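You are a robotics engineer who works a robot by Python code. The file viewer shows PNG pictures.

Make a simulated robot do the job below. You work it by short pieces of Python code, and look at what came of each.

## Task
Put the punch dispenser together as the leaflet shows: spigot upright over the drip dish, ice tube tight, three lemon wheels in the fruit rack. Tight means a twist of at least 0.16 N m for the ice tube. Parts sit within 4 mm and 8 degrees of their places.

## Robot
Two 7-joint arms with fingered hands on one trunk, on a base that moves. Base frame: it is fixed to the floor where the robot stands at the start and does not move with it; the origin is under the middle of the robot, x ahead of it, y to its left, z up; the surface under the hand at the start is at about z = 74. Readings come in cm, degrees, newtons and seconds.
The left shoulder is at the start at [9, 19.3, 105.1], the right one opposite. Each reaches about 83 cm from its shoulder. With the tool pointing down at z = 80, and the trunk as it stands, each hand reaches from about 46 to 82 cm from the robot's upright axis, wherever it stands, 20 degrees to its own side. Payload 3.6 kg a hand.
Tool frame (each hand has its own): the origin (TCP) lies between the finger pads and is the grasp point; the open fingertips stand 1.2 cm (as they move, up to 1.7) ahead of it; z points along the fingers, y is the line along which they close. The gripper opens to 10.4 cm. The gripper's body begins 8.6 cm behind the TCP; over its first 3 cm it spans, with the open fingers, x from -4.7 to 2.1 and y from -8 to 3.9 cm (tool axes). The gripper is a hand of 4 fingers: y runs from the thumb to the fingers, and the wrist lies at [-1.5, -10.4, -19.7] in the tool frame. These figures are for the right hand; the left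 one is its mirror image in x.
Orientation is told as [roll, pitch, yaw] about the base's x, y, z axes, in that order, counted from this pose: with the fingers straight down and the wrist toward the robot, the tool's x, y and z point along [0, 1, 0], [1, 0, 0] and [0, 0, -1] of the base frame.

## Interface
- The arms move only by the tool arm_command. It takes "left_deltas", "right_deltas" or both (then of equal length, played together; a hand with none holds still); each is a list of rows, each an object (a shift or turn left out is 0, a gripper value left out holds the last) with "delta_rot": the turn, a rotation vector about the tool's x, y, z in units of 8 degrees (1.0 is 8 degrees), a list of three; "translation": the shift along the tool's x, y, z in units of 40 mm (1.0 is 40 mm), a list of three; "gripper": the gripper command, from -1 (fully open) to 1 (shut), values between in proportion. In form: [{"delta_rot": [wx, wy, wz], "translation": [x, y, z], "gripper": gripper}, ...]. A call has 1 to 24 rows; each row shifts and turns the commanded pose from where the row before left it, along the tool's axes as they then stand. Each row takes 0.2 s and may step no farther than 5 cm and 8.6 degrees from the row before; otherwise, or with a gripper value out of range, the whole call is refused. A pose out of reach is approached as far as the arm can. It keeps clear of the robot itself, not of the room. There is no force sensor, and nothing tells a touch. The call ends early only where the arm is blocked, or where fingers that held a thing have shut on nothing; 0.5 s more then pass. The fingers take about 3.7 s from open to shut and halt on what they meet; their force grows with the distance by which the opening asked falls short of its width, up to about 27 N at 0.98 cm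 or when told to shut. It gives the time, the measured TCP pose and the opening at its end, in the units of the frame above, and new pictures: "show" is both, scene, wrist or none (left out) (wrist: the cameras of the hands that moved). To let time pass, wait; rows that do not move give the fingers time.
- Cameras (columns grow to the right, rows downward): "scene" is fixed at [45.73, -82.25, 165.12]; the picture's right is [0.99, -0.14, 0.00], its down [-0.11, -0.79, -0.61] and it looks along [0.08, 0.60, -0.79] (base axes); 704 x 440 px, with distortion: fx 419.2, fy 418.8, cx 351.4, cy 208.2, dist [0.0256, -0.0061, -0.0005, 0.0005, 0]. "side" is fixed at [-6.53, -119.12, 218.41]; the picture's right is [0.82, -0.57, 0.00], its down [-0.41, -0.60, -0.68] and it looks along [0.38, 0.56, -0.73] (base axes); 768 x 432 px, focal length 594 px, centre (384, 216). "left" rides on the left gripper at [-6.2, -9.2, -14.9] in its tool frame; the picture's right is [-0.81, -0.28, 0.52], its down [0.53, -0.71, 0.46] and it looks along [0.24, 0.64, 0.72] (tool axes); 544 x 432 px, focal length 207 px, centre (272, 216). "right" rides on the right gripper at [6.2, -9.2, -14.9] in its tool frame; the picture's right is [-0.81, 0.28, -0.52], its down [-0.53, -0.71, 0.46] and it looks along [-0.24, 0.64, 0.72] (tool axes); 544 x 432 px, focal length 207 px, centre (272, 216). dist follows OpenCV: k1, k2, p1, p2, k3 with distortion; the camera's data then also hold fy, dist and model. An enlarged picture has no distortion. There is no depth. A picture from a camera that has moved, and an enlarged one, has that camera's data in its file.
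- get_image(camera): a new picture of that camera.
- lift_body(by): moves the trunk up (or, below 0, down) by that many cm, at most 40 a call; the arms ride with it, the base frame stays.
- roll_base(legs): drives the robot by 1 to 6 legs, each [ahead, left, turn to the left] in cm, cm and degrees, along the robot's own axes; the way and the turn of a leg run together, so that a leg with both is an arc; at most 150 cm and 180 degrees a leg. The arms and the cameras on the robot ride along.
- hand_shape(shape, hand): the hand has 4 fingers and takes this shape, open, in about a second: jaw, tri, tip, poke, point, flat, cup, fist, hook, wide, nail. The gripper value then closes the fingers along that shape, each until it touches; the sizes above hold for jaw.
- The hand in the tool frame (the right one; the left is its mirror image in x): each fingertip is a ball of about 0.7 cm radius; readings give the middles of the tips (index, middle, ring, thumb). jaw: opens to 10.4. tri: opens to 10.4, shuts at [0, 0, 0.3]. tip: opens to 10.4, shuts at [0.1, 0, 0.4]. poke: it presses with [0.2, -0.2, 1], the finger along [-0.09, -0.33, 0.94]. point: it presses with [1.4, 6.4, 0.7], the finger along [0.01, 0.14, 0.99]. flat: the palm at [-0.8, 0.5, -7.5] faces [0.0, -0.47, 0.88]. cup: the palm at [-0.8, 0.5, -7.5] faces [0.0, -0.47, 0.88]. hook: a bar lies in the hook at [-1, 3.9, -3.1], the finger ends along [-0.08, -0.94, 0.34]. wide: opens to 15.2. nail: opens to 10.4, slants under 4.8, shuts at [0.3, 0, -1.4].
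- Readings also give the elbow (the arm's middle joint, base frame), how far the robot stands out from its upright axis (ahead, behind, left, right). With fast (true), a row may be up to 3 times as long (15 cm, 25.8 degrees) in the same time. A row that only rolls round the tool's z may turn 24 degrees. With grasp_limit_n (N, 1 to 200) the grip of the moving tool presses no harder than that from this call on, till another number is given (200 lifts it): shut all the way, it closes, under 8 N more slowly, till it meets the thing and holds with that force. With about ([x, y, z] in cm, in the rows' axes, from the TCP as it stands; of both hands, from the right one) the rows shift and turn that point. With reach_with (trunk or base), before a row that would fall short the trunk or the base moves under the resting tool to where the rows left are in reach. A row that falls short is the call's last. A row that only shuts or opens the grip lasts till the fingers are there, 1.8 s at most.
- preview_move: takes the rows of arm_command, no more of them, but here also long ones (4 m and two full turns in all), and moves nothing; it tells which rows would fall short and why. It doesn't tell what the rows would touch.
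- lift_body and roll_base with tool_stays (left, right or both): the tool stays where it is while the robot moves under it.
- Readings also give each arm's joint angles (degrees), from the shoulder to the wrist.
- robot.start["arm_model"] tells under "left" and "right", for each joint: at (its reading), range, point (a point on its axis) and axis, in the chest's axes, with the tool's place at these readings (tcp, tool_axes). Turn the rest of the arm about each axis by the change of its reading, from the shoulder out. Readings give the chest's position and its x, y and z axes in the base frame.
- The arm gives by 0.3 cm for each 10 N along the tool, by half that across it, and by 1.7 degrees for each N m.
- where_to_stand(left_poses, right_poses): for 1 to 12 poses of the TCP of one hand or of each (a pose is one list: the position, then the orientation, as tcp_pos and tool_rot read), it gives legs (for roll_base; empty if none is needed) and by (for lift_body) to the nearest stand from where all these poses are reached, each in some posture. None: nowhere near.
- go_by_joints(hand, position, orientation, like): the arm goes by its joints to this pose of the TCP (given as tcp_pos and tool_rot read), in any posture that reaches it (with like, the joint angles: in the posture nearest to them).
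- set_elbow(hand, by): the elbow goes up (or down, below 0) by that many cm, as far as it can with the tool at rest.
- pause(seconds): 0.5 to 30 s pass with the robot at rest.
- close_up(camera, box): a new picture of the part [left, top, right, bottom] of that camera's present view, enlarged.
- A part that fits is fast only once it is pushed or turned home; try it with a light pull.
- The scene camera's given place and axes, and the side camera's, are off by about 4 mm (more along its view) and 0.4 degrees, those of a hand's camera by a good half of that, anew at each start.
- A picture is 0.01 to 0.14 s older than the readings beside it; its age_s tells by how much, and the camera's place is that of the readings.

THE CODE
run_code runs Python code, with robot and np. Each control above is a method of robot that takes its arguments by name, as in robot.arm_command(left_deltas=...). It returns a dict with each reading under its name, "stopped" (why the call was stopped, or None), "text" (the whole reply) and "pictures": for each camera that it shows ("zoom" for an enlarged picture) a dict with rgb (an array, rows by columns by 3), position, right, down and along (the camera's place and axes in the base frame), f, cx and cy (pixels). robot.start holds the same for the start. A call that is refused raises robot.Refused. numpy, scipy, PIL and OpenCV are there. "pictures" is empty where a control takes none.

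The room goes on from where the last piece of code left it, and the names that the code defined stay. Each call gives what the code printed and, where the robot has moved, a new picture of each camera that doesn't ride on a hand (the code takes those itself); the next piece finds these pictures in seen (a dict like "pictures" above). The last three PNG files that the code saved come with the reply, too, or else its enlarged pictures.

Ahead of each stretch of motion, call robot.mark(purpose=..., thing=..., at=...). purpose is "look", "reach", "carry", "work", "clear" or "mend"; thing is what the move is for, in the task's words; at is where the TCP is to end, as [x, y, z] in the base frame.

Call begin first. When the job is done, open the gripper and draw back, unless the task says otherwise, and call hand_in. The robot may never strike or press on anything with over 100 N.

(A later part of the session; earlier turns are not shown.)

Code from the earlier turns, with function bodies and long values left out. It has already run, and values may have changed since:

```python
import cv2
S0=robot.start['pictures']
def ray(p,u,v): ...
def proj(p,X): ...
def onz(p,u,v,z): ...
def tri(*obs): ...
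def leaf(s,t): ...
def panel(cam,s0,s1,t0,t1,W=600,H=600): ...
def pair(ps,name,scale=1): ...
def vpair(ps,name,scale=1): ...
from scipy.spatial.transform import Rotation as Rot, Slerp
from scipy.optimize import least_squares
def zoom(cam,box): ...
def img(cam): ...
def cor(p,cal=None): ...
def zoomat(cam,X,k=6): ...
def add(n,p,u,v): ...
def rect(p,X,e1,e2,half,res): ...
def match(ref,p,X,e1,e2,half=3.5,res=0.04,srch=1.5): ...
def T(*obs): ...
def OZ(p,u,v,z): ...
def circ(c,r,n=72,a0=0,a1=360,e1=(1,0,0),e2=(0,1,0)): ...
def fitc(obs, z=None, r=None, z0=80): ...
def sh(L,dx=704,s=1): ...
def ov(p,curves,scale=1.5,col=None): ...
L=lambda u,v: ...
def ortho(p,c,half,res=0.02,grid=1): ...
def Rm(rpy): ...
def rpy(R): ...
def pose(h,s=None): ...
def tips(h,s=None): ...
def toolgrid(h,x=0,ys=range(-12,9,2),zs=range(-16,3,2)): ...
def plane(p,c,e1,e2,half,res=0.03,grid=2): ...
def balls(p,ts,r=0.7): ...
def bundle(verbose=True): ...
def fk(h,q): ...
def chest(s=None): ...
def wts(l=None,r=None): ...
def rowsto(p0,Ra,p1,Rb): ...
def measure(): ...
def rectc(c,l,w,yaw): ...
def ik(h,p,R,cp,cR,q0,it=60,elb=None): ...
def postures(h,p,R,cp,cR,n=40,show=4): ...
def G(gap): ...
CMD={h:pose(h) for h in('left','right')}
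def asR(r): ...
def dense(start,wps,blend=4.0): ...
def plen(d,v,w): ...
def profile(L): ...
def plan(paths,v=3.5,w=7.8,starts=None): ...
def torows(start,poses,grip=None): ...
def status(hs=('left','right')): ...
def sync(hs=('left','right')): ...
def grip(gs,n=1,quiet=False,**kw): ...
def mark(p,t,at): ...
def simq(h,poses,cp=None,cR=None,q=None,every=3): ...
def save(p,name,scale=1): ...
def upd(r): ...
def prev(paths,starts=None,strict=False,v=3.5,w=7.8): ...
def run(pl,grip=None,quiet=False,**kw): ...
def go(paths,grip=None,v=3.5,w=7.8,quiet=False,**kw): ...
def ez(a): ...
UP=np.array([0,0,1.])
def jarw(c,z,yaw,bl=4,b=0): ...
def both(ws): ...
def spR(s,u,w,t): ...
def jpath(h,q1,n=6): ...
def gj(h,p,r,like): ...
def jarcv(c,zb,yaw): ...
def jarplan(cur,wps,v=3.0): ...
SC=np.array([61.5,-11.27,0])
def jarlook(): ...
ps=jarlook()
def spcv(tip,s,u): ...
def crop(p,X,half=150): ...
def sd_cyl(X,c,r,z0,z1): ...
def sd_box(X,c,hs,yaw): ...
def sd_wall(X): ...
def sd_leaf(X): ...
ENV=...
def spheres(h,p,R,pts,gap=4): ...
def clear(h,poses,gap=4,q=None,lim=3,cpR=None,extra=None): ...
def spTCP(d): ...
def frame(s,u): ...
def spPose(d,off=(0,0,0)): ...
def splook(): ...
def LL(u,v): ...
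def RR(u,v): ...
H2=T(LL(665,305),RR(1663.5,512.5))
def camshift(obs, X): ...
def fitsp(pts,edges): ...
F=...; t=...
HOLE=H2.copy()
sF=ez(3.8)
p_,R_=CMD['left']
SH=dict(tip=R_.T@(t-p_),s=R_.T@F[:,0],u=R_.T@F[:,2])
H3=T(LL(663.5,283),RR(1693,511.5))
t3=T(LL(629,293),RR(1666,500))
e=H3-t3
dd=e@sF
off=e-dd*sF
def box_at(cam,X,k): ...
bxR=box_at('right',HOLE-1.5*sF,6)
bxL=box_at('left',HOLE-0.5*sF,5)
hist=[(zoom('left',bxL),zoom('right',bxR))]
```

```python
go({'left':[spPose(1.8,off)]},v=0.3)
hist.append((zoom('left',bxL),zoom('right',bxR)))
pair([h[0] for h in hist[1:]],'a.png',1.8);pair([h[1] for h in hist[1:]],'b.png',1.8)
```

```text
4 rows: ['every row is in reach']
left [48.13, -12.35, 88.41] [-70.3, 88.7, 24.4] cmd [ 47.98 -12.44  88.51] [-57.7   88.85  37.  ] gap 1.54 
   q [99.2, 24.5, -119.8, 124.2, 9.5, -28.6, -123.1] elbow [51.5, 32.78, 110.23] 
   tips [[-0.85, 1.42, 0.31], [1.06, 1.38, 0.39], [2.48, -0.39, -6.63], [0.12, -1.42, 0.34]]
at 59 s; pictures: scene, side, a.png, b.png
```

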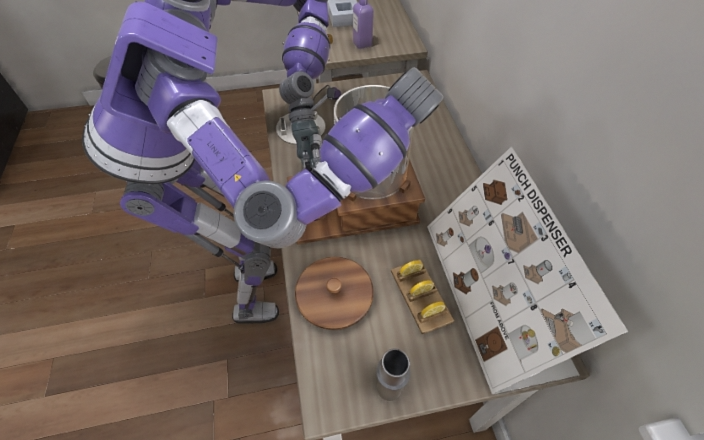

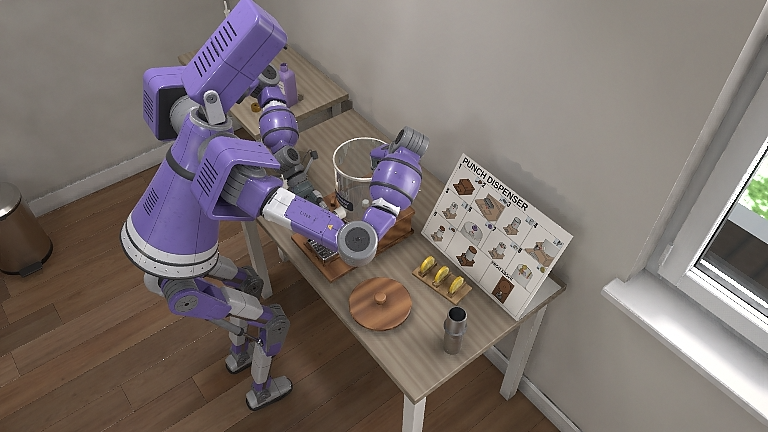

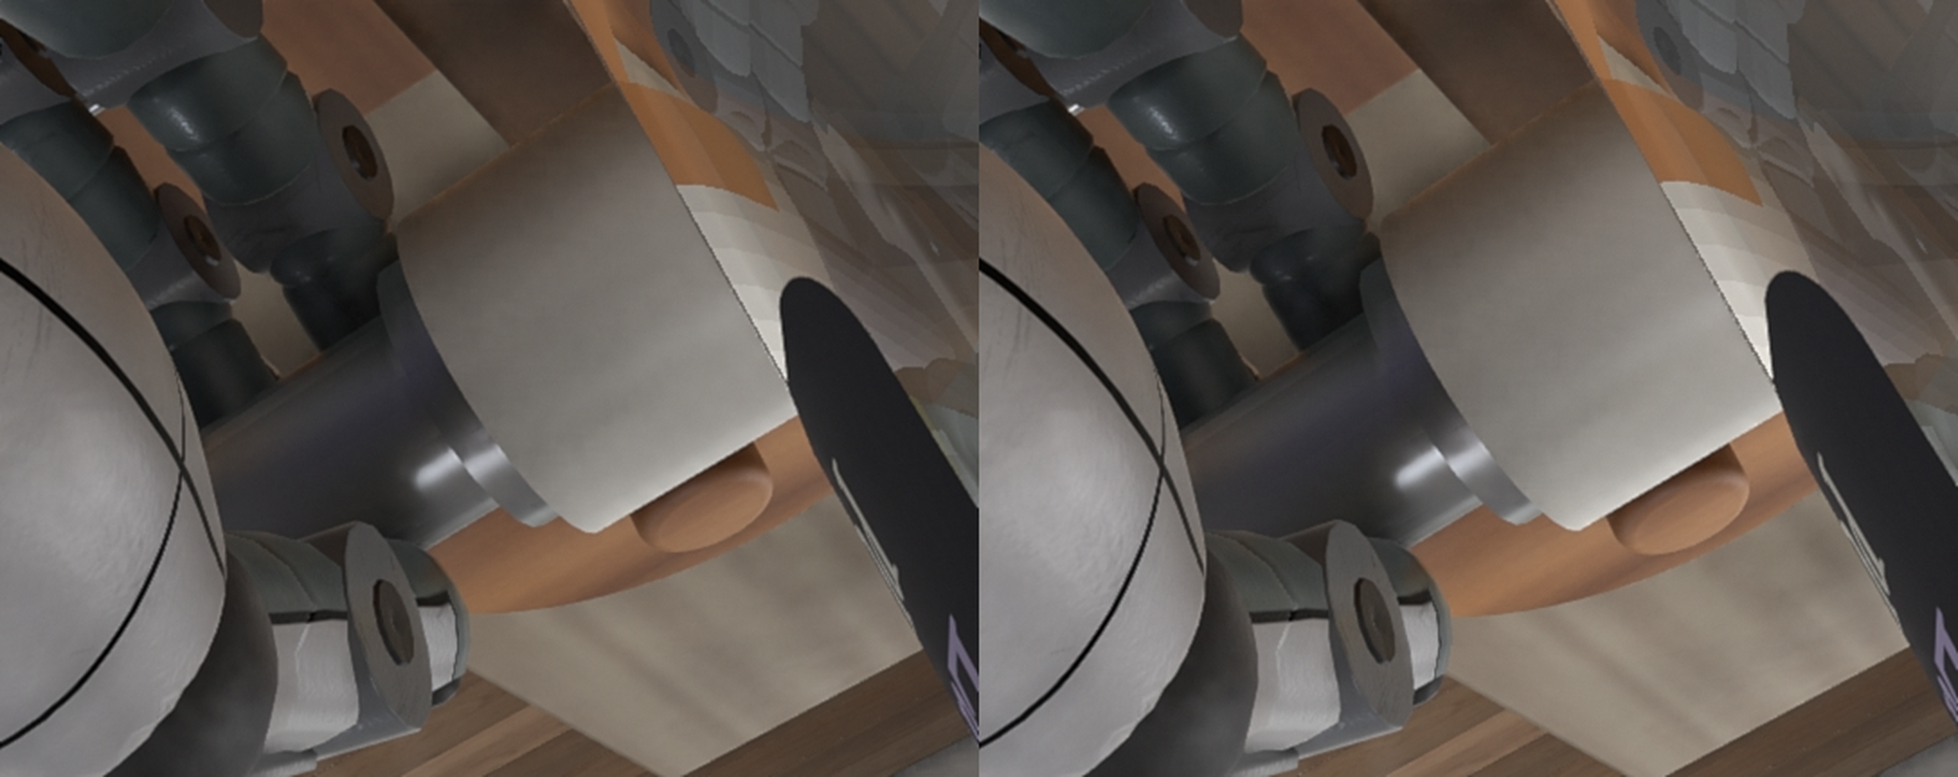

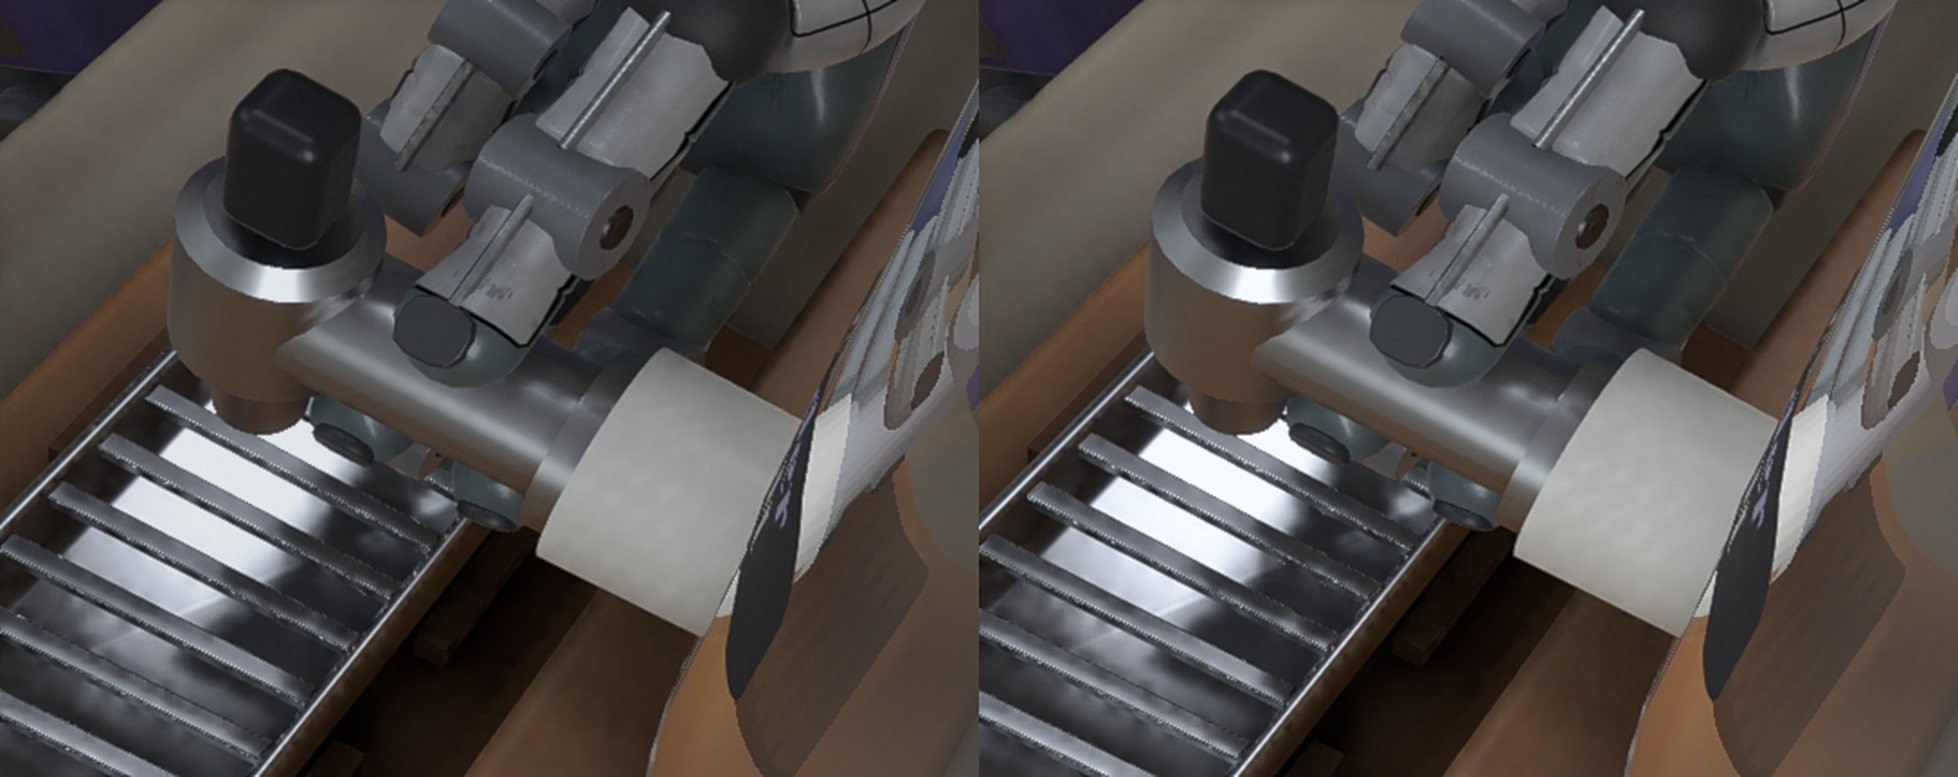

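```python
TB=np.array([56.97,-60.72,90.3]);p0,Rr=CMD['right']
W1=[(p0+UP*6,Rr,2),([60,-36,107],[0,0,65],6),(TB+UP*9,[0,0,25],4),(TB+UP*3,[0,0,25])]
pl=prev({'right':W1});q=clear('right',pl['right'],6)
for y0,y1 in((150,-30),(170,-60),(190,-90)):
    W2=[(TB-UP*1.45,[0,0,25],0),(TB+UP*14,[0,0,35],8),(SC+[0,-12,123],[0,0,90],6),(SC+UP*122.5,[0,0,120],2),(SC+UP*102,[0,0,y0],0)]
    W3=[(SC+UP*101,[0,0,y],0) for y in np.linspace(y0,y1,5)]
    pl=prev({'right':W1+W2+W3})
pl=prev({'right':W1+W2+W3});simq('right',pl['right'],every=4)
```

```text
17 rows: ['every row is in reach']
right clear {'jar': (2.4, 'palm', 0), 'tube': (2.0, 'tip', 16)} end q [ 58.  88. -46.  54. 133. -64. -73.] elb [ 27. -47. 118.]
67 rows: ['every row is in reach']
74 rows: ['every row is in reach']
83 rows: ['every row is in reach']
83 rows: ['every row is in reach']
0 [ 62. -20. 104.] [ 83.  59. -38. 102. 109. -93. -51.] elb [ 40. -42. 112.] wr [ 63. -30. 124.] 
4 [ 61. -29. 108.] [ 80.  73. -32.  99. 114. -92. -50.] elb [ 34. -46. 116.] wr [ 60. -40. 128.] 
8 [ 59. -43. 105.] [ 66.  92. -34.  88. 123. -77. -59.] elb [ 26. -48. 121.] wr [ 54. -52. 125.] 
12 [ 58. -56. 101.] [ 62.  95. -42.  67. 129. -69. -66.] elb [ 25. -48. 122.] wr [ 49. -63. 120.] 
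16 [ 57. -61.  89.] [ 56.  85. -48.  50. 136. -61. -78.] elb [ 28. -47. 117.] wr [ 48. -66. 109.] 
20 [ 57. -60. 102.] [ 74.  86. -38.  51. 117. -84. -71.] elb [ 28. -47. 119.] wr [ 49. -67. 122.] 
24 [ 58. -49. 110.] [ 82.  86. -33.  72. 114. -96. -61.] elb [ 28. -47. 120.] wr [ 53. -58. 130.] 
28 [ 60. -36. 117.] [  96.   72.  -30.   84.  113. -109.  -49.] elb [ 35. -45. 118.] wr [ 58. -47. 136.] 
32 [ 61. -24. 122.] [ 111.   53.  -38.   85.  117. -115.  -42.] elb [ 44. -40. 121.] wr [ 63. -34. 142.] 
36 [ 62. -12. 122.] [ 118.   36.  -51.   80.  125. -115.  -55.] elb [ 50. -33. 123.] wr [ 68. -20. 142.] 
40 [ 62. -11. 113.] [ 121.   36.  -75.   81.  131. -115.  -91.] elb [ 50. -32. 123.] wr [ 71. -15. 133.] 
44 [ 62. -11. 104.] [ 121.   31.  -92.   83.  125. -115. -125.] elb [ 52. -30. 123.] wr [ 72.  -9. 124.] 
48 [ 62. -11. 101.] [ 118.   35.  -93.   84.  126. -106. -114.] elb [ 51. -32. 121.] wr [ 72. -12. 121.] 
52 [ 62. -11. 101.] [118.  44. -92.  90. 129. -90. -91.] elb [ 48. -36. 121.] wr [ 70. -17. 121.] 
56 [ 62. -11. 101.] [120.  55. -94. 102. 125. -71. -64.] elb [ 44. -40. 121.] wr [ 66. -21. 121.] 
60 [ 62. -11. 101.] [124.  63. -99. 116. 109. -53. -28.] elb [ 40. -43. 122.] wr [ 60. -22. 121.] 
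64 [ 62. -11. 101.] [ 130.   65. -105.  128.   79.  -50.   24.] elb [ 39. -44. 123.] wr [ 55. -20. 121.] 
68 [ 62. -11. 101.] [ 130.   60. -104.  136.   59.  -69.   71.] elb [ 41. -42. 124.] wr [ 52. -15. 121.] 
72 [ 62. -11. 101.] [ 129.   48. -103.  135.   59.  -92.  107.] elb [ 46. -38. 125.] wr [ 51.  -9. 121.] 
76 [ 62. -11. 101.] [ 127.   37. -101.  127.   70. -109.  136.] elb [ 50. -33. 125.] wr [ 54.  -4. 121.] 
80 [ 62. -11. 101.] [ 128.   29. -103.  114.   87. -115.  162.] elb [ 52. -29. 126.] wr [ 58.  -1. 121.] 
82 [ 62. -11. 101.] [ 129.   27. -104.  109.   92. -115.  169.] elb [ 52. -28. 126.] wr [ 60.  -1. 121.]
at 59 s; pictures: scene, side
```

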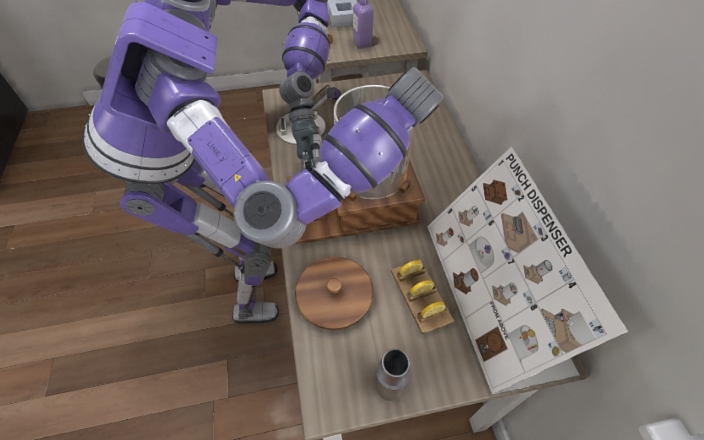

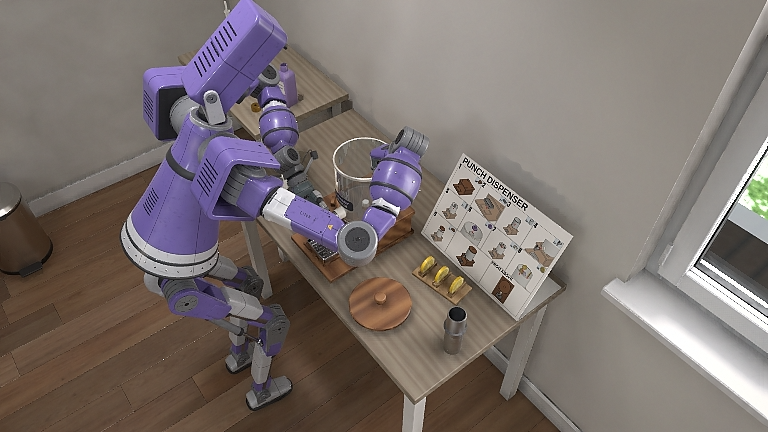

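```python
mark('clear','jar',p0+UP*6)
nl=spPose(1.97,off+[0,0.04,-0.04])
run({'left':[nl]*3,'right':[CMD['right']]*3},{'right':G(7.6)})
mark('reach','ice tube',TB-UP*1.45)
go({'right':W1})
z=[zoomat('right',TB-UP*3,2.5),zoomat('scene',TB,5),zoomat('side',TB,5)]
cv=[circ(TB,2.44),circ(TB-UP*5.35,3.05),circ(TB-UP*16,2.44)]
pair([ov(p,cv+balls(p,tips('right')),1.2) for p in z],'a.png')
J0=[zoomat('scene',SC+[-5,0,93],3.6),zoomat('side',SC+[-5,0,93],3.6)]
pair([ov(p,[circ(SC+UP*105,9.1),[SC+UP*87]],1.3) for p in J0],'b.png')
J1=[zoomat('scene',SC+[-7,0,87],6),zoomat('side',SC+[-7,0,87],6),zoomat('left',SC+UP*88,2)]
pair(J1,'c.png')
```

```text
left [48.14, -12.33, 88.42] [-59.6, 89.1, 35.1] cmd [ 48.15 -12.39  88.47] [-57.7   88.85  37.  ] gap 1.49 
   q [99.4, 24.5, -119.9, 124.2, 9.8, -28.3, -123.0] elbow [51.74, 32.93, 110.31] 
   tips [[-0.59, 1.52, 0.3], [0.91, 1.52, 0.41], [2.48, -0.39, -6.63], [0.1, -1.44, 0.18]]
right [61.59, -19.97, 102.96] [0.0, 0.0, 91.4] cmd [ 61.62 -20.07 102.95] [ 0.   0.  91.4] gap 2.25 
   q [81.0, 59.7, -38.4, 102.4, 108.2, -91.8, -52.0] elbow [39.48, -42.23, 111.78] 
   tips [[0.83, 2.06, 0.41], [-1.0, 2.03, 0.43], [-2.48, -0.63, -5.94], [0.06, -2.07, 0.22]]
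17 rows: ['every row is in reach']
right [56.91, -60.75, 93.42] [0.1, -0.3, 25.2] cmd [ 56.97 -60.72  93.3 ] [ 0.  0. 25.] gap 7.51 
   q [58.5, 88.6, -46.4, 53.4, 133.5, -63.8, -73.7] elbow [27.07, -47.43, 118.32] 
   tips [[0.78, 4.54, 0.39], [-0.93, 4.51, 0.37], [-2.47, -0.69, -5.54], [0.02, -4.57, 0.32]]
at 64 s; pictures: scene, side, a.png, b.png, c.png
```

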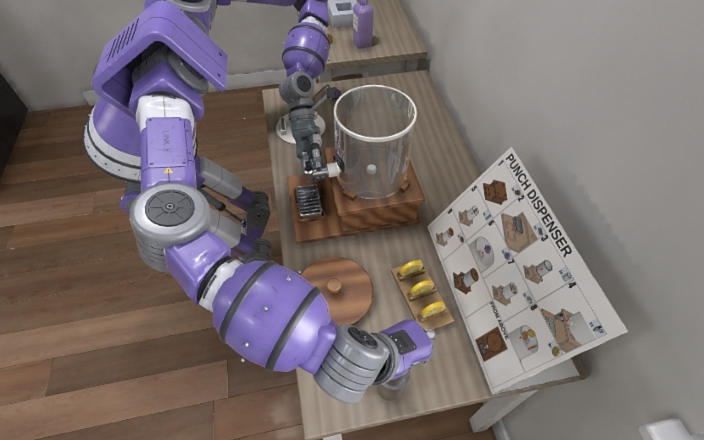

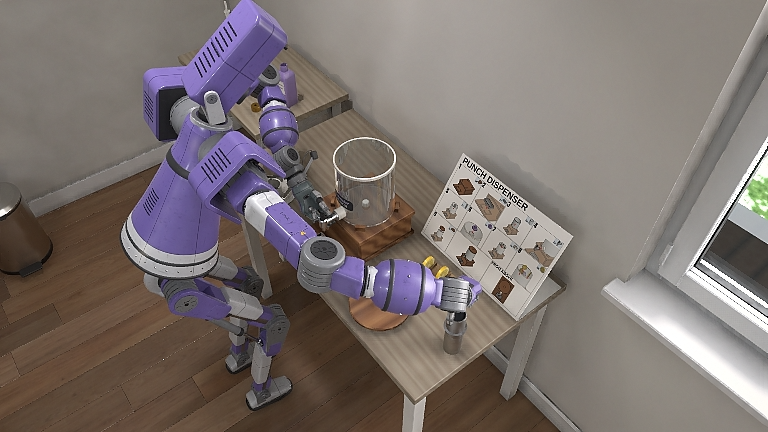

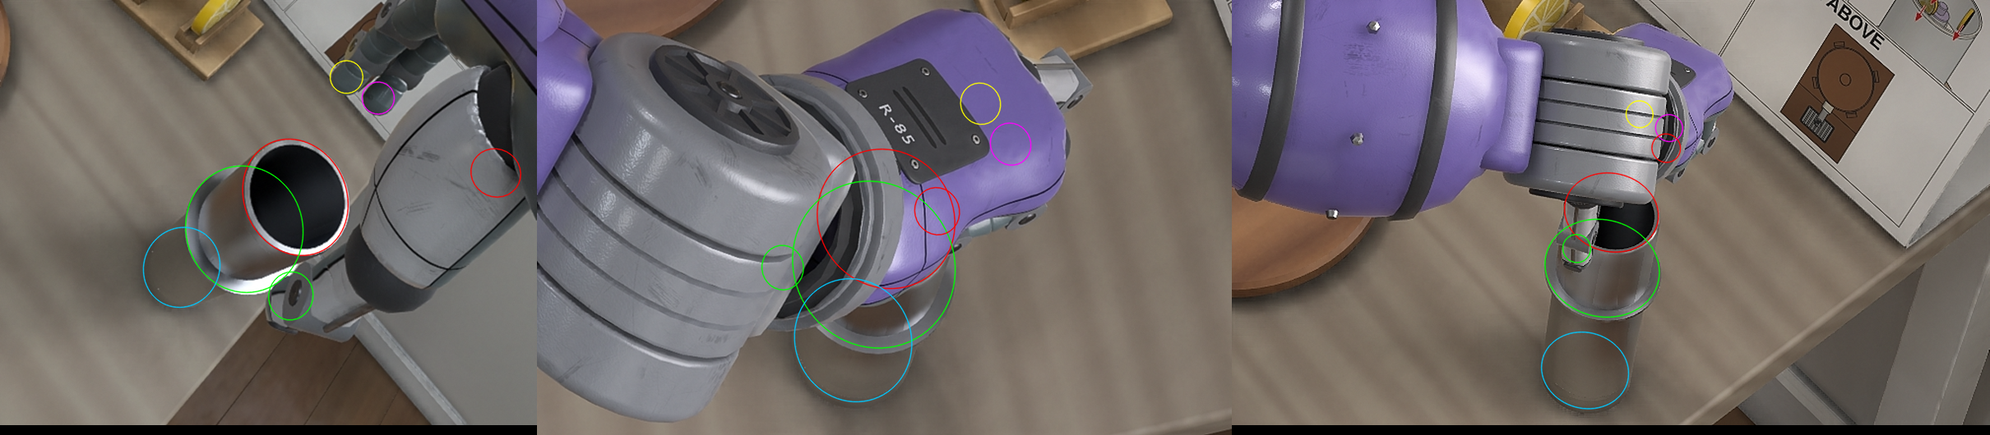

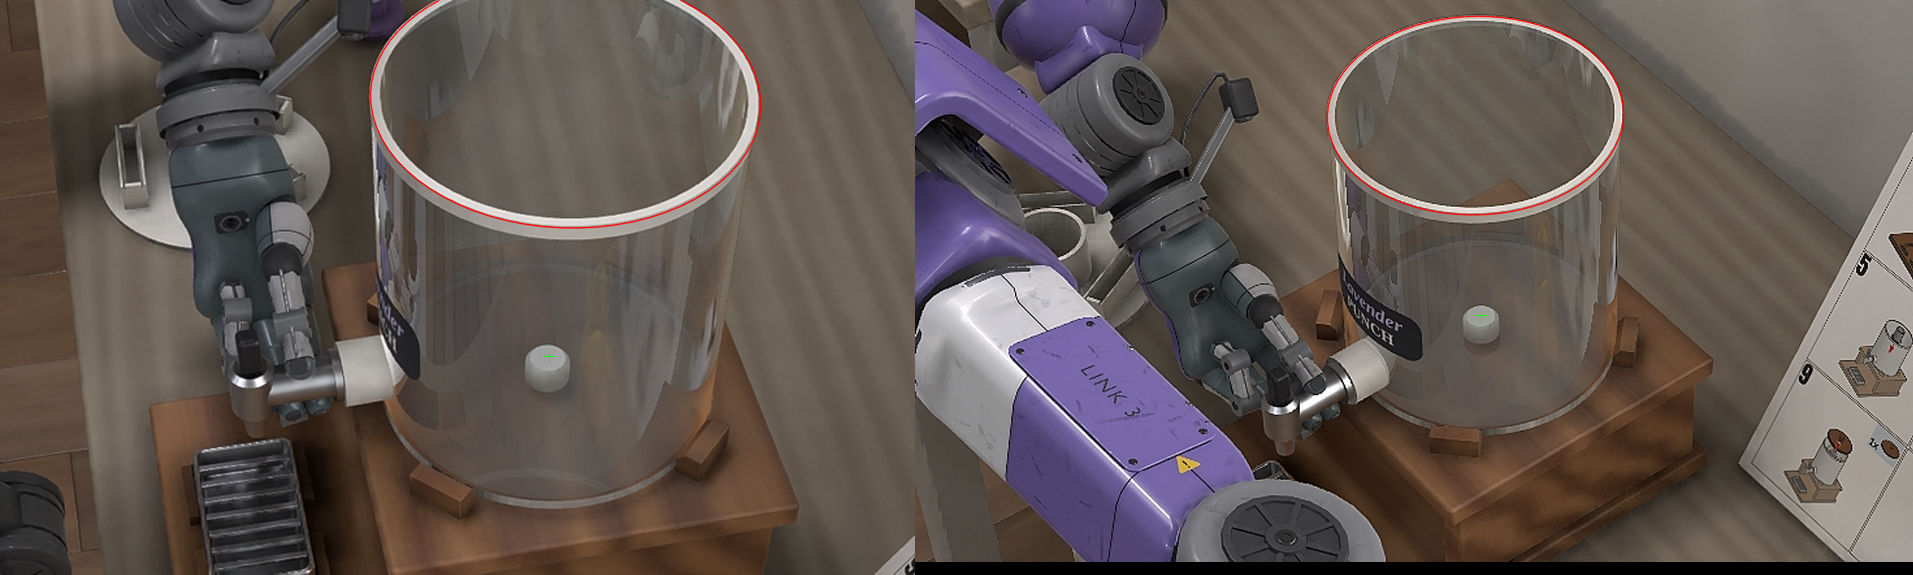

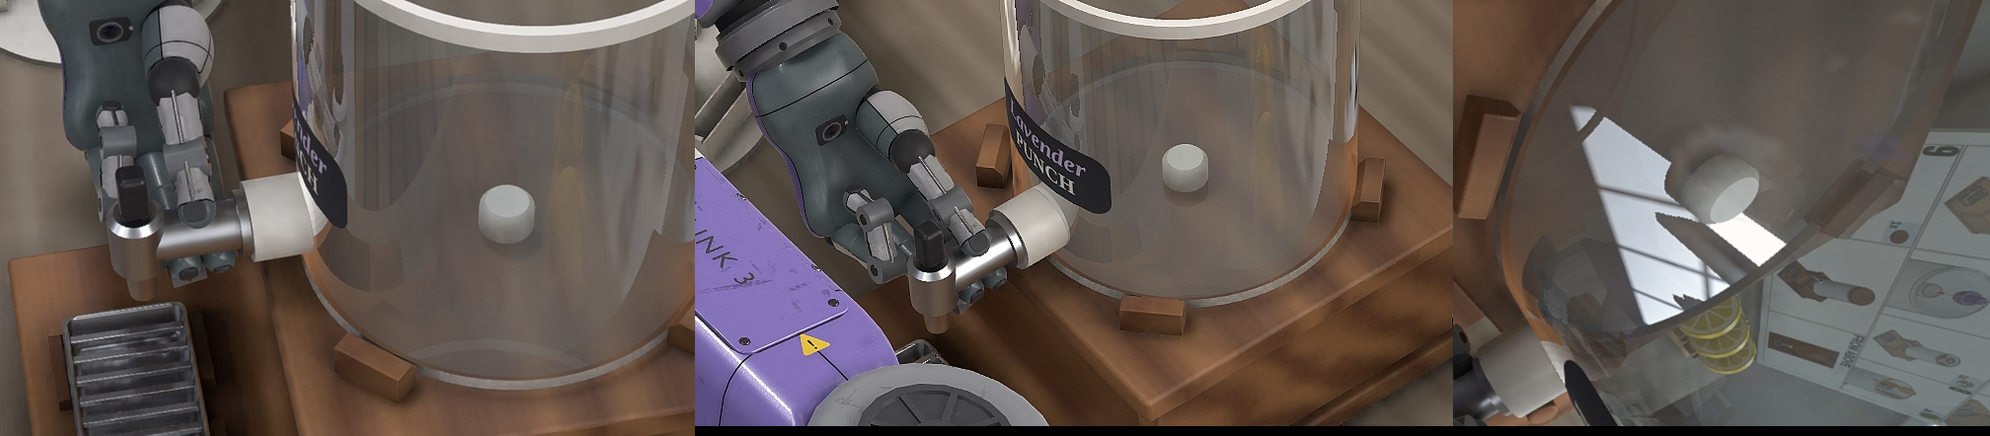

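```python
k=2016/1990
lv=T((J1[0],131*k,175*k),(J1[1],927*k-704,230*k));nz=T((J1[0],142*k,292*k),(J1[1],936*k-704,326*k));print(lv-nz)
STUD=T((J1[0],507*k,199*k),(J1[1],1185*k-704,156*k),(J1[2],1736*k-1472,200*k))
go({'right':[(TB+[0.05,-0.05,-1.55],[0,0,25])]},v=2.5,quiet=True)
grip({'right':1},grasp_limit_n=15)
z=[zoomat('right',TB-UP*4,2.5),zoomat('scene',TB-UP*5,5),zoomat('side',TB-UP*5,5)]
pair([ov(p,cv,1.2) for p in z],'a.png');TG=pose('right');zT0=z
```

```text
[ 45.5  -12.54  92.24] [0.01 0.01]
[ 45.39 -12.6   85.15] [0.04 0.04]
[0.11 0.06 7.09]
[ 61.42 -11.21  87.  ] [0.03 0.05 0.03]
4 rows: ['every row is in reach']
right [57.08, -60.67, 88.87] [0.2, -0.3, 25.2] cmd [ 57.02 -60.77  88.75] [ 0.  0. 25.] gap 3.94 
   q [55.6, 84.2, -47.2, 49.2, 135.6, -61.1, -78.5] elbow [28.28, -46.94, 116.23] 
   tips [[0.85, 2.65, 0.38], [-0.85, 2.6, 0.49], [-2.56, -0.71, -6.11], [0.0, -3.09, 0.22]]
at 68 s; pictures: scene, side, a.png
```

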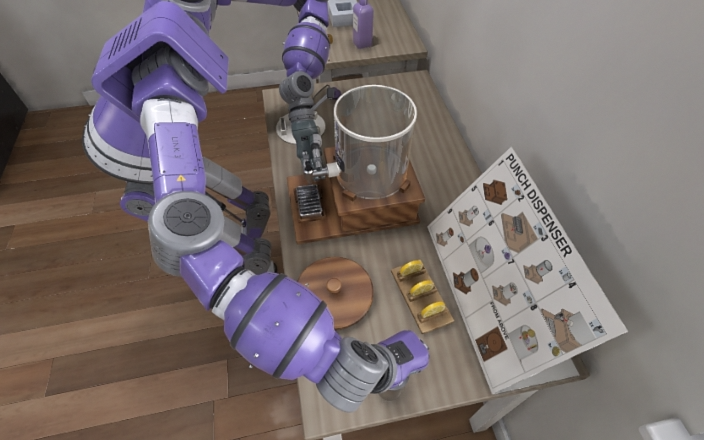

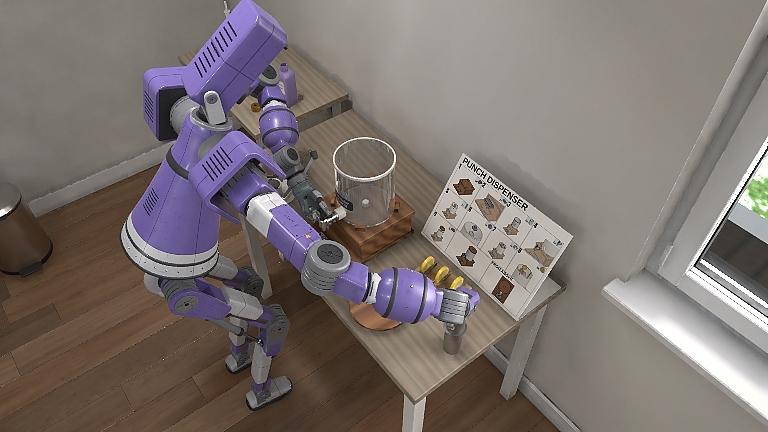

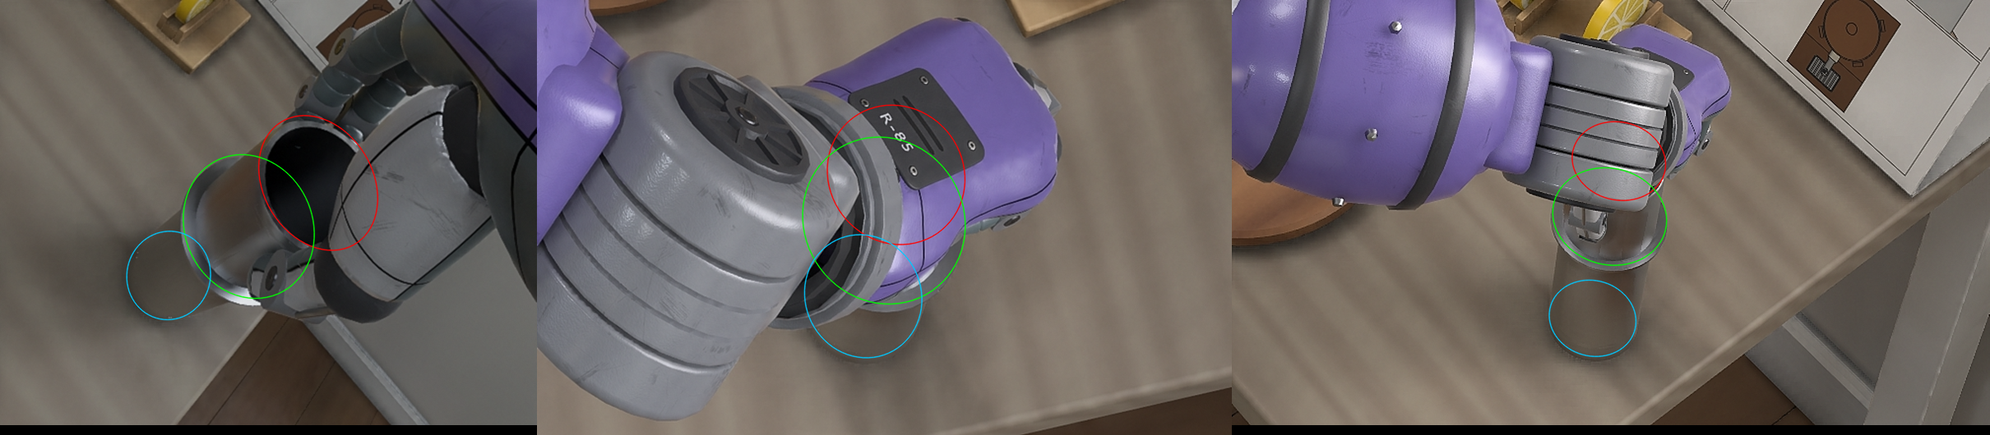

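```python
ENV.pop('tube')
AX=STUD*[1,1,0];TO=np.array([0,-0.2,0.])
def tubeW(z,yaw,bl=0,c=None): 
    R=Rm([0,0,yaw]);return ((AX if c is None else c)+UP*z-R@TO,R,bl)
p0,Rr=CMD['right']
W=[(p0+UP*16,[0,0,35],8),(AX+[-1,-18,123],[0,0,85],8),tubeW(122.5,120,3),tubeW(102.6,175)]
pl=prev({'right':W},strict=True,v=4,w=8.3);held=[(0,0,zz,2.5) for zz in(3,6,9,12.3)]+[(2.4*np.cos(a),2.4*np.sin(a),14.6,0.1) for a in np.arange(0,6.3,.8)]
clear('right',pl['right'],4.4,extra=held,lim=4)
mark('carry','ice tube',tubeW(101,175)[0])
run(pl)
def tubelook(name='a.png'):
    p_,R_=pose('right');b=p_+R_@(TO+[0,0,14.6])
    z=[zoomat('scene',AX+UP*92,6),zoomat('side',AX+UP*92,6),zoomat('left',AX+UP*92,1.6),zoomat('right',AX+UP*93,3)]
    cv=[circ(b,2.44),circ(b+UP*10.65,3.05),circ(b+UP*16,2.44),[STUD]]
    pair([ov(p,cv,1.35) for p in z[:2]],'a.png');pair([ov(p,cv,1.8) for p in z[2:]],'b.png');print(b);return z
z=tubelook()
```

```text
26 rows: ['every row is in reach']
right clear {'table': (1.4, 'held', 0), 'jar': (2.1, 'finger', 25), 'stand': (2.8, 'held', 25)} end q [ 114.   33.  -82.   84.  121. -115. -115.] elb [ 51. -31. 119.]
right [61.31, -11.19, 102.71] [-0.2, -0.2, 175.2] cmd [ 61.22 -11.2  102.6 ] [  0.   0. 175.] gap 3.94 
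   q [121.6, 33.4, -95.0, 84.4, 127.2, -109.0, -119.2] elbow [51.35, -31.25, 122.5] 
   tips [[0.85, 2.65, 0.38], [-0.85, 2.6, 0.49], [-2.48, -0.4, -6.58], [-0.03, -3.11, 0.28]]
[ 61.46 -11.15  88.11]
at 75 s; pictures: scene, side, a.png, b.png
```

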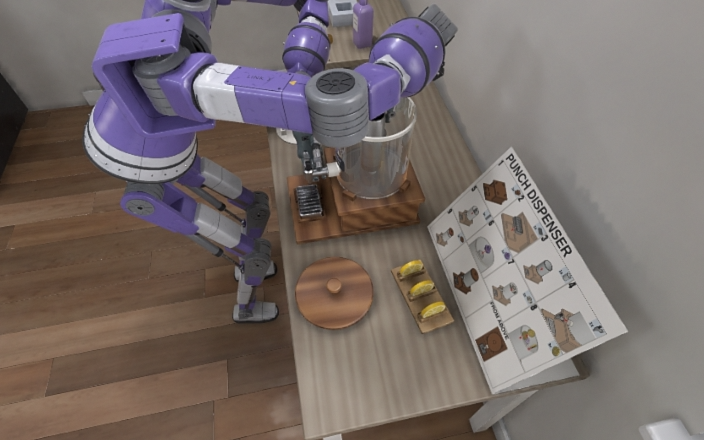

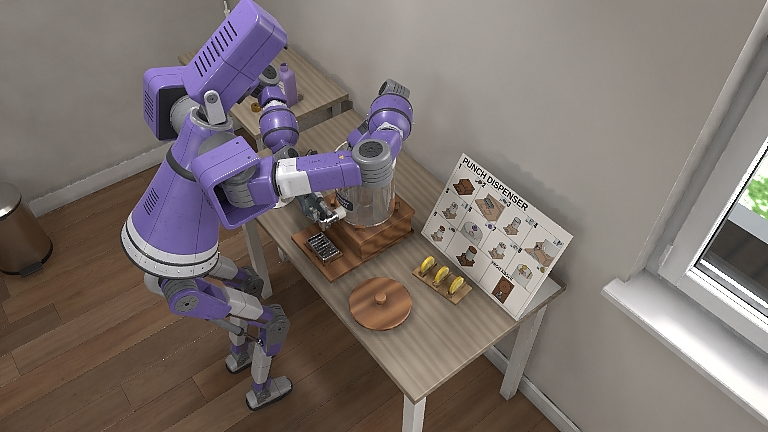

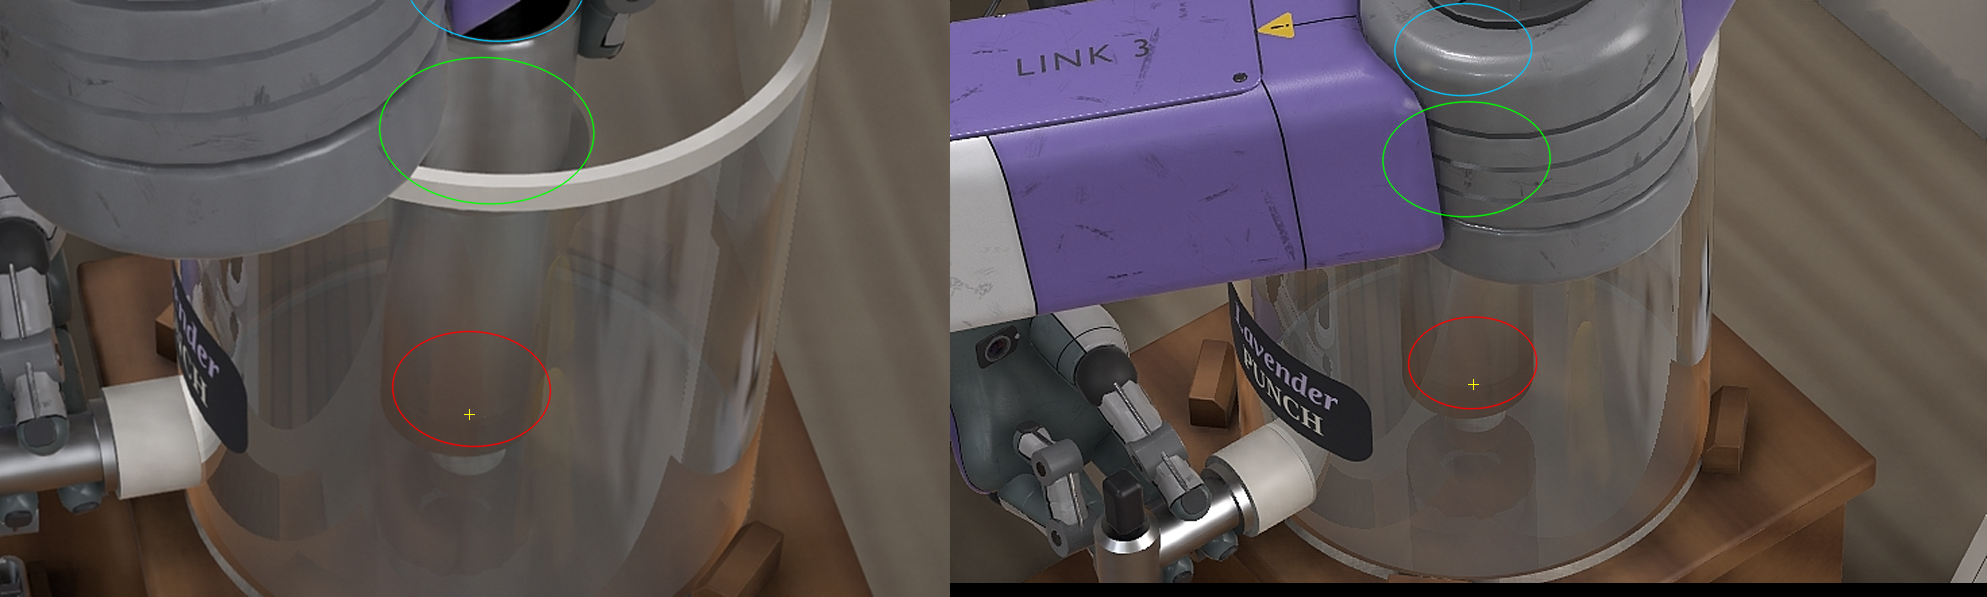

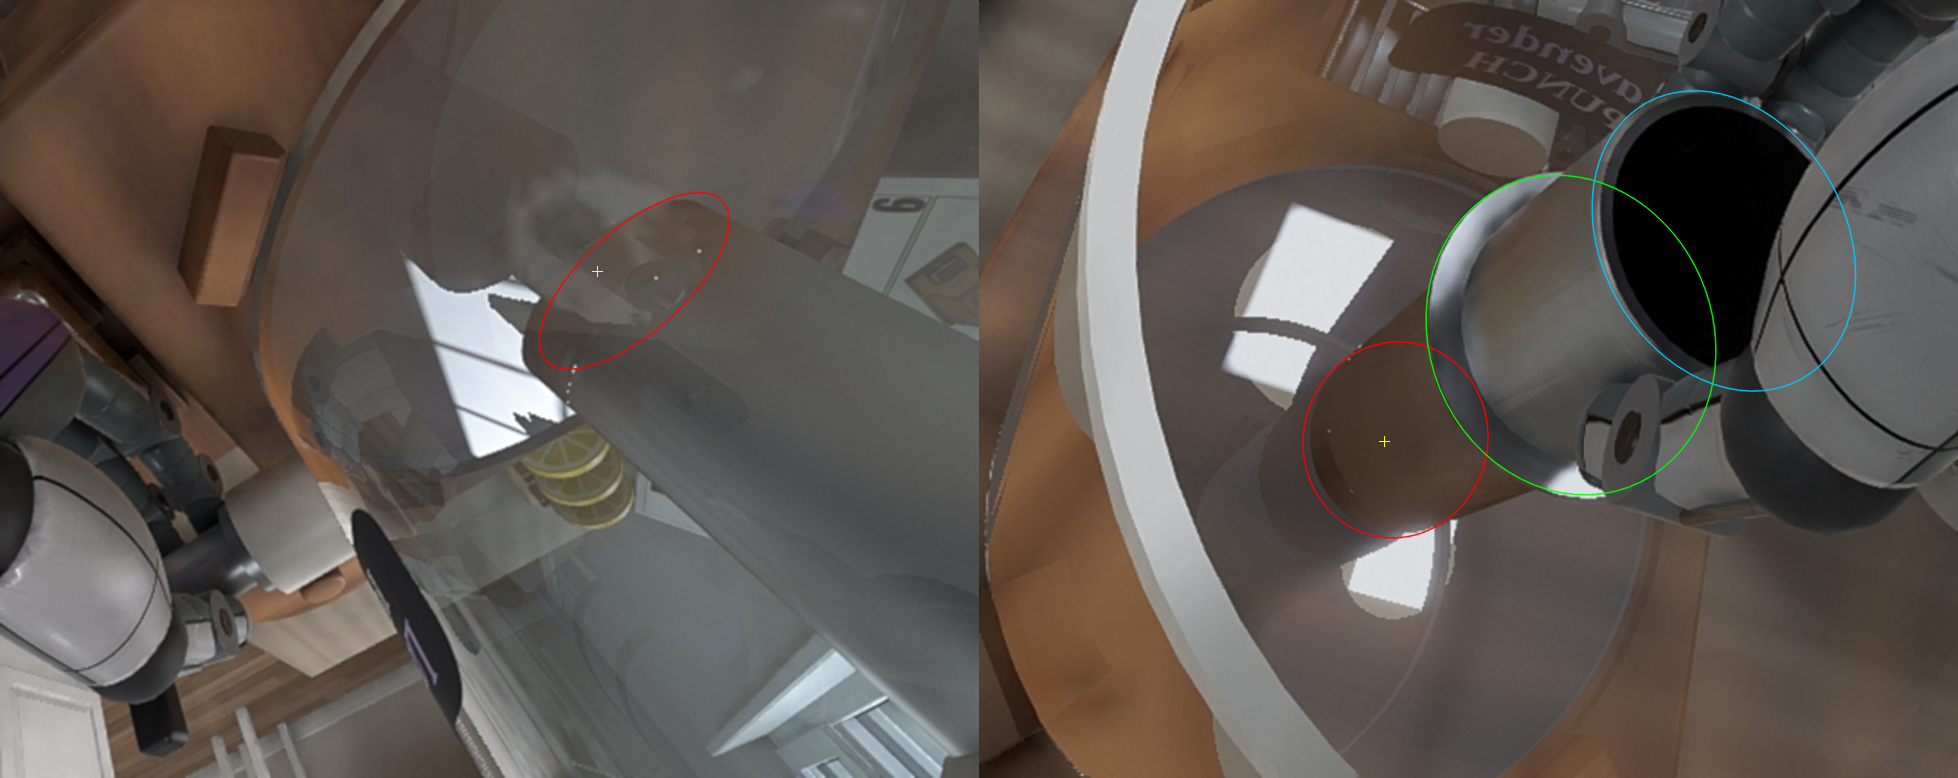

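```python
def enh(p):
    q=dict(p);a=cv2.GaussianBlur(p['rgb'],(0,0),0.7).astype(float);lo,hi=np.percentile(a,[2,90],axis=(0,1))
    q['rgb']=np.clip((a-lo)/(hi-lo)*200+20,0,255).astype(np.uint8);return q
def fitc2(obs,x0,r):
    def f(x):
        out=[]
        for p,L in obs:
            uv=proj(cor(p),circ(x,r,720));s=np.linalg.norm(x-cor(p)['position'])/p['f']
            out+=[cv2.pointPolygonTest(uv.astype(np.float32),(float(u),float(v)),True)*s for u,v in L]
        return np.array(out)
    s=least_squares(f,x0,diff_step=1e-4);print('circle',s.x,np.sqrt(np.mean(s.fun**2)).round(3));return s.x
E=[enh(crop(p,AX+UP*88,80)) for p in z[:3]]
pair([ov(p,[[STUD]],4) for p in E],'a.png')
```

```text
at 75 s; pictures: a.png
```

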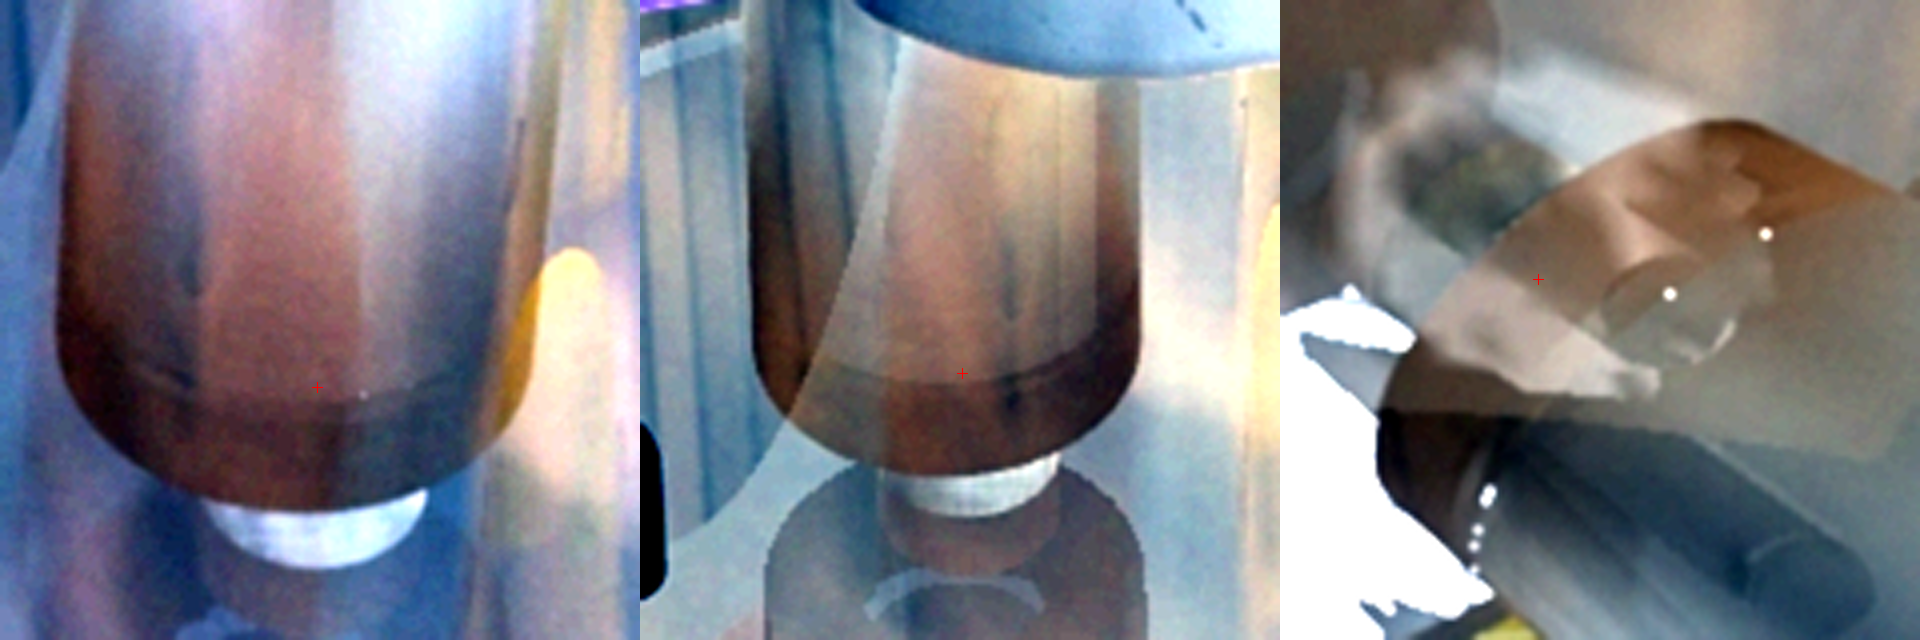

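```python
obs=[(E[0],sh([(56,330),(100,438),(200,499),(300,511),(420,490),(500,428),(535,335)],0,4)),(E[1],sh([(753,345),(790,422),(880,468),(950,475),(1055,452),(1115,400),(1140,335)],640,4)),(E[2],sh([(1377,440),(1416,340),(1490,237),(1580,170),(1720,118)],1280,4))]
for r_ in(2.4,2.44): tb=fitc2(obs,[61.3,-11.2,87.9],r_)
def fitc3(obs,x0):
    def f(x):
        out=[]
        for p,L in obs:
            uv=proj(cor(p),circ(x[:3],x[3],720));s=np.linalg.norm(x[:3]-cor(p)['position'])/p['f']
            out+=[cv2.pointPolygonTest(uv.astype(np.float32),(float(u),float(v)),True)*s for u,v in L]
        return np.array(out)
    s=least_squares(f,x0,diff_step=1e-4);print('circle',s.x,np.sqrt(np.mean(s.fun**2)).round(3));return s.x
tb=fitc3(obs,[61.3,-11.2,87.9,2.4])[:3];print(tb-STUD)
```

```text
circle [ 61.17 -11.29  87.82] 0.066
circle [ 61.16 -11.29  87.87] 0.048
circle [ 61.15 -11.28  87.94   2.5 ] 0.036
[-0.27 -0.07  0.93]
at 75 s; pictures: none, as the robot has not moved
```

```python
pm,Rmeas=pose('right');pc,Rc=CMD['right'];DR=pm-pc
top=pm+Rmeas@TO;bot=np.array([61.16,-11.29,87.88])
ax=(top-bot)/np.linalg.norm(top-bot)
TH=dict(b=Rc.T@(bot-pc),a=Rc.T@ax);print(TH)
def tubeP(zb,yaw,bl=0):
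    R=Rm([0,0,yaw]);a=R@TH['a'];R=Rot.from_rotvec(np.cross(a,UP)).as_matrix()@R
    return (AX+UP*zb-R@TH['b'],R,bl)
def lag(): return (pose('right')[0]-CMD['right'][0]-DR)
go({'right':[tubeP(87.4,175,0.1),tubeP(86.5,175)]},v=0.5,quiet=True);zb=86.5;print(zb,lag())
while lag()[2]<0.12 and zb>85.35:
    zb-=0.4;run({'right':[tubeP(zb+0.2,175)[:2],tubeP(zb,175)[:2]]},quiet=True);print(zb,lag())
status(['right'])
def foot(name='a.png'):
    z=[zoom('scene',bxS),zoom('side',bxD),zoom('left',bxF)]
    E=[enh(crop(p,AX+UP*86.5,h)) for p,h in zip(z,(80,80,200))]
    pair([ov(p,[[STUD],circ(AX+UP*85.5,2.46)],320/h) for p,h in zip(E,(80,80,200))],name);return z
bxS=box_at('scene',AX+UP*90,6);bxD=box_at('side',AX+UP*90,6);bxF=box_at('left',AX+UP*86.5,4)
FH=[foot()]
```

```text
{'b': array([ 0.1 ,  0.05, 14.72]), 'a': array([-0.01, -0.02, -1.  ])}
5 rows: ['every row is in reach']
86.5 [-0.21 -0.02 -0.14]
86.1 [-0.1   0.03 -0.03]
85.69999999999999 [-0.12  0.11  0.37]
right [61.11, -11.09, 100.9] [-0.5, 1.3, 174.9] cmd [ 61.14 -11.2  100.42] [ -0.44   1.32 174.99] gap 3.99 
   q [119.8, 34.4, -94.8, 86.3, 124.6, -106.5, -119.5] elbow [51.12, -31.69, 121.94] 
   tips [[0.89, 2.44, 0.36], [-0.81, 2.42, 0.3], [-2.48, -0.4, -6.58], [0.0, -3.2, 0.22]]
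at 77 s; pictures: scene, side, a.png
```

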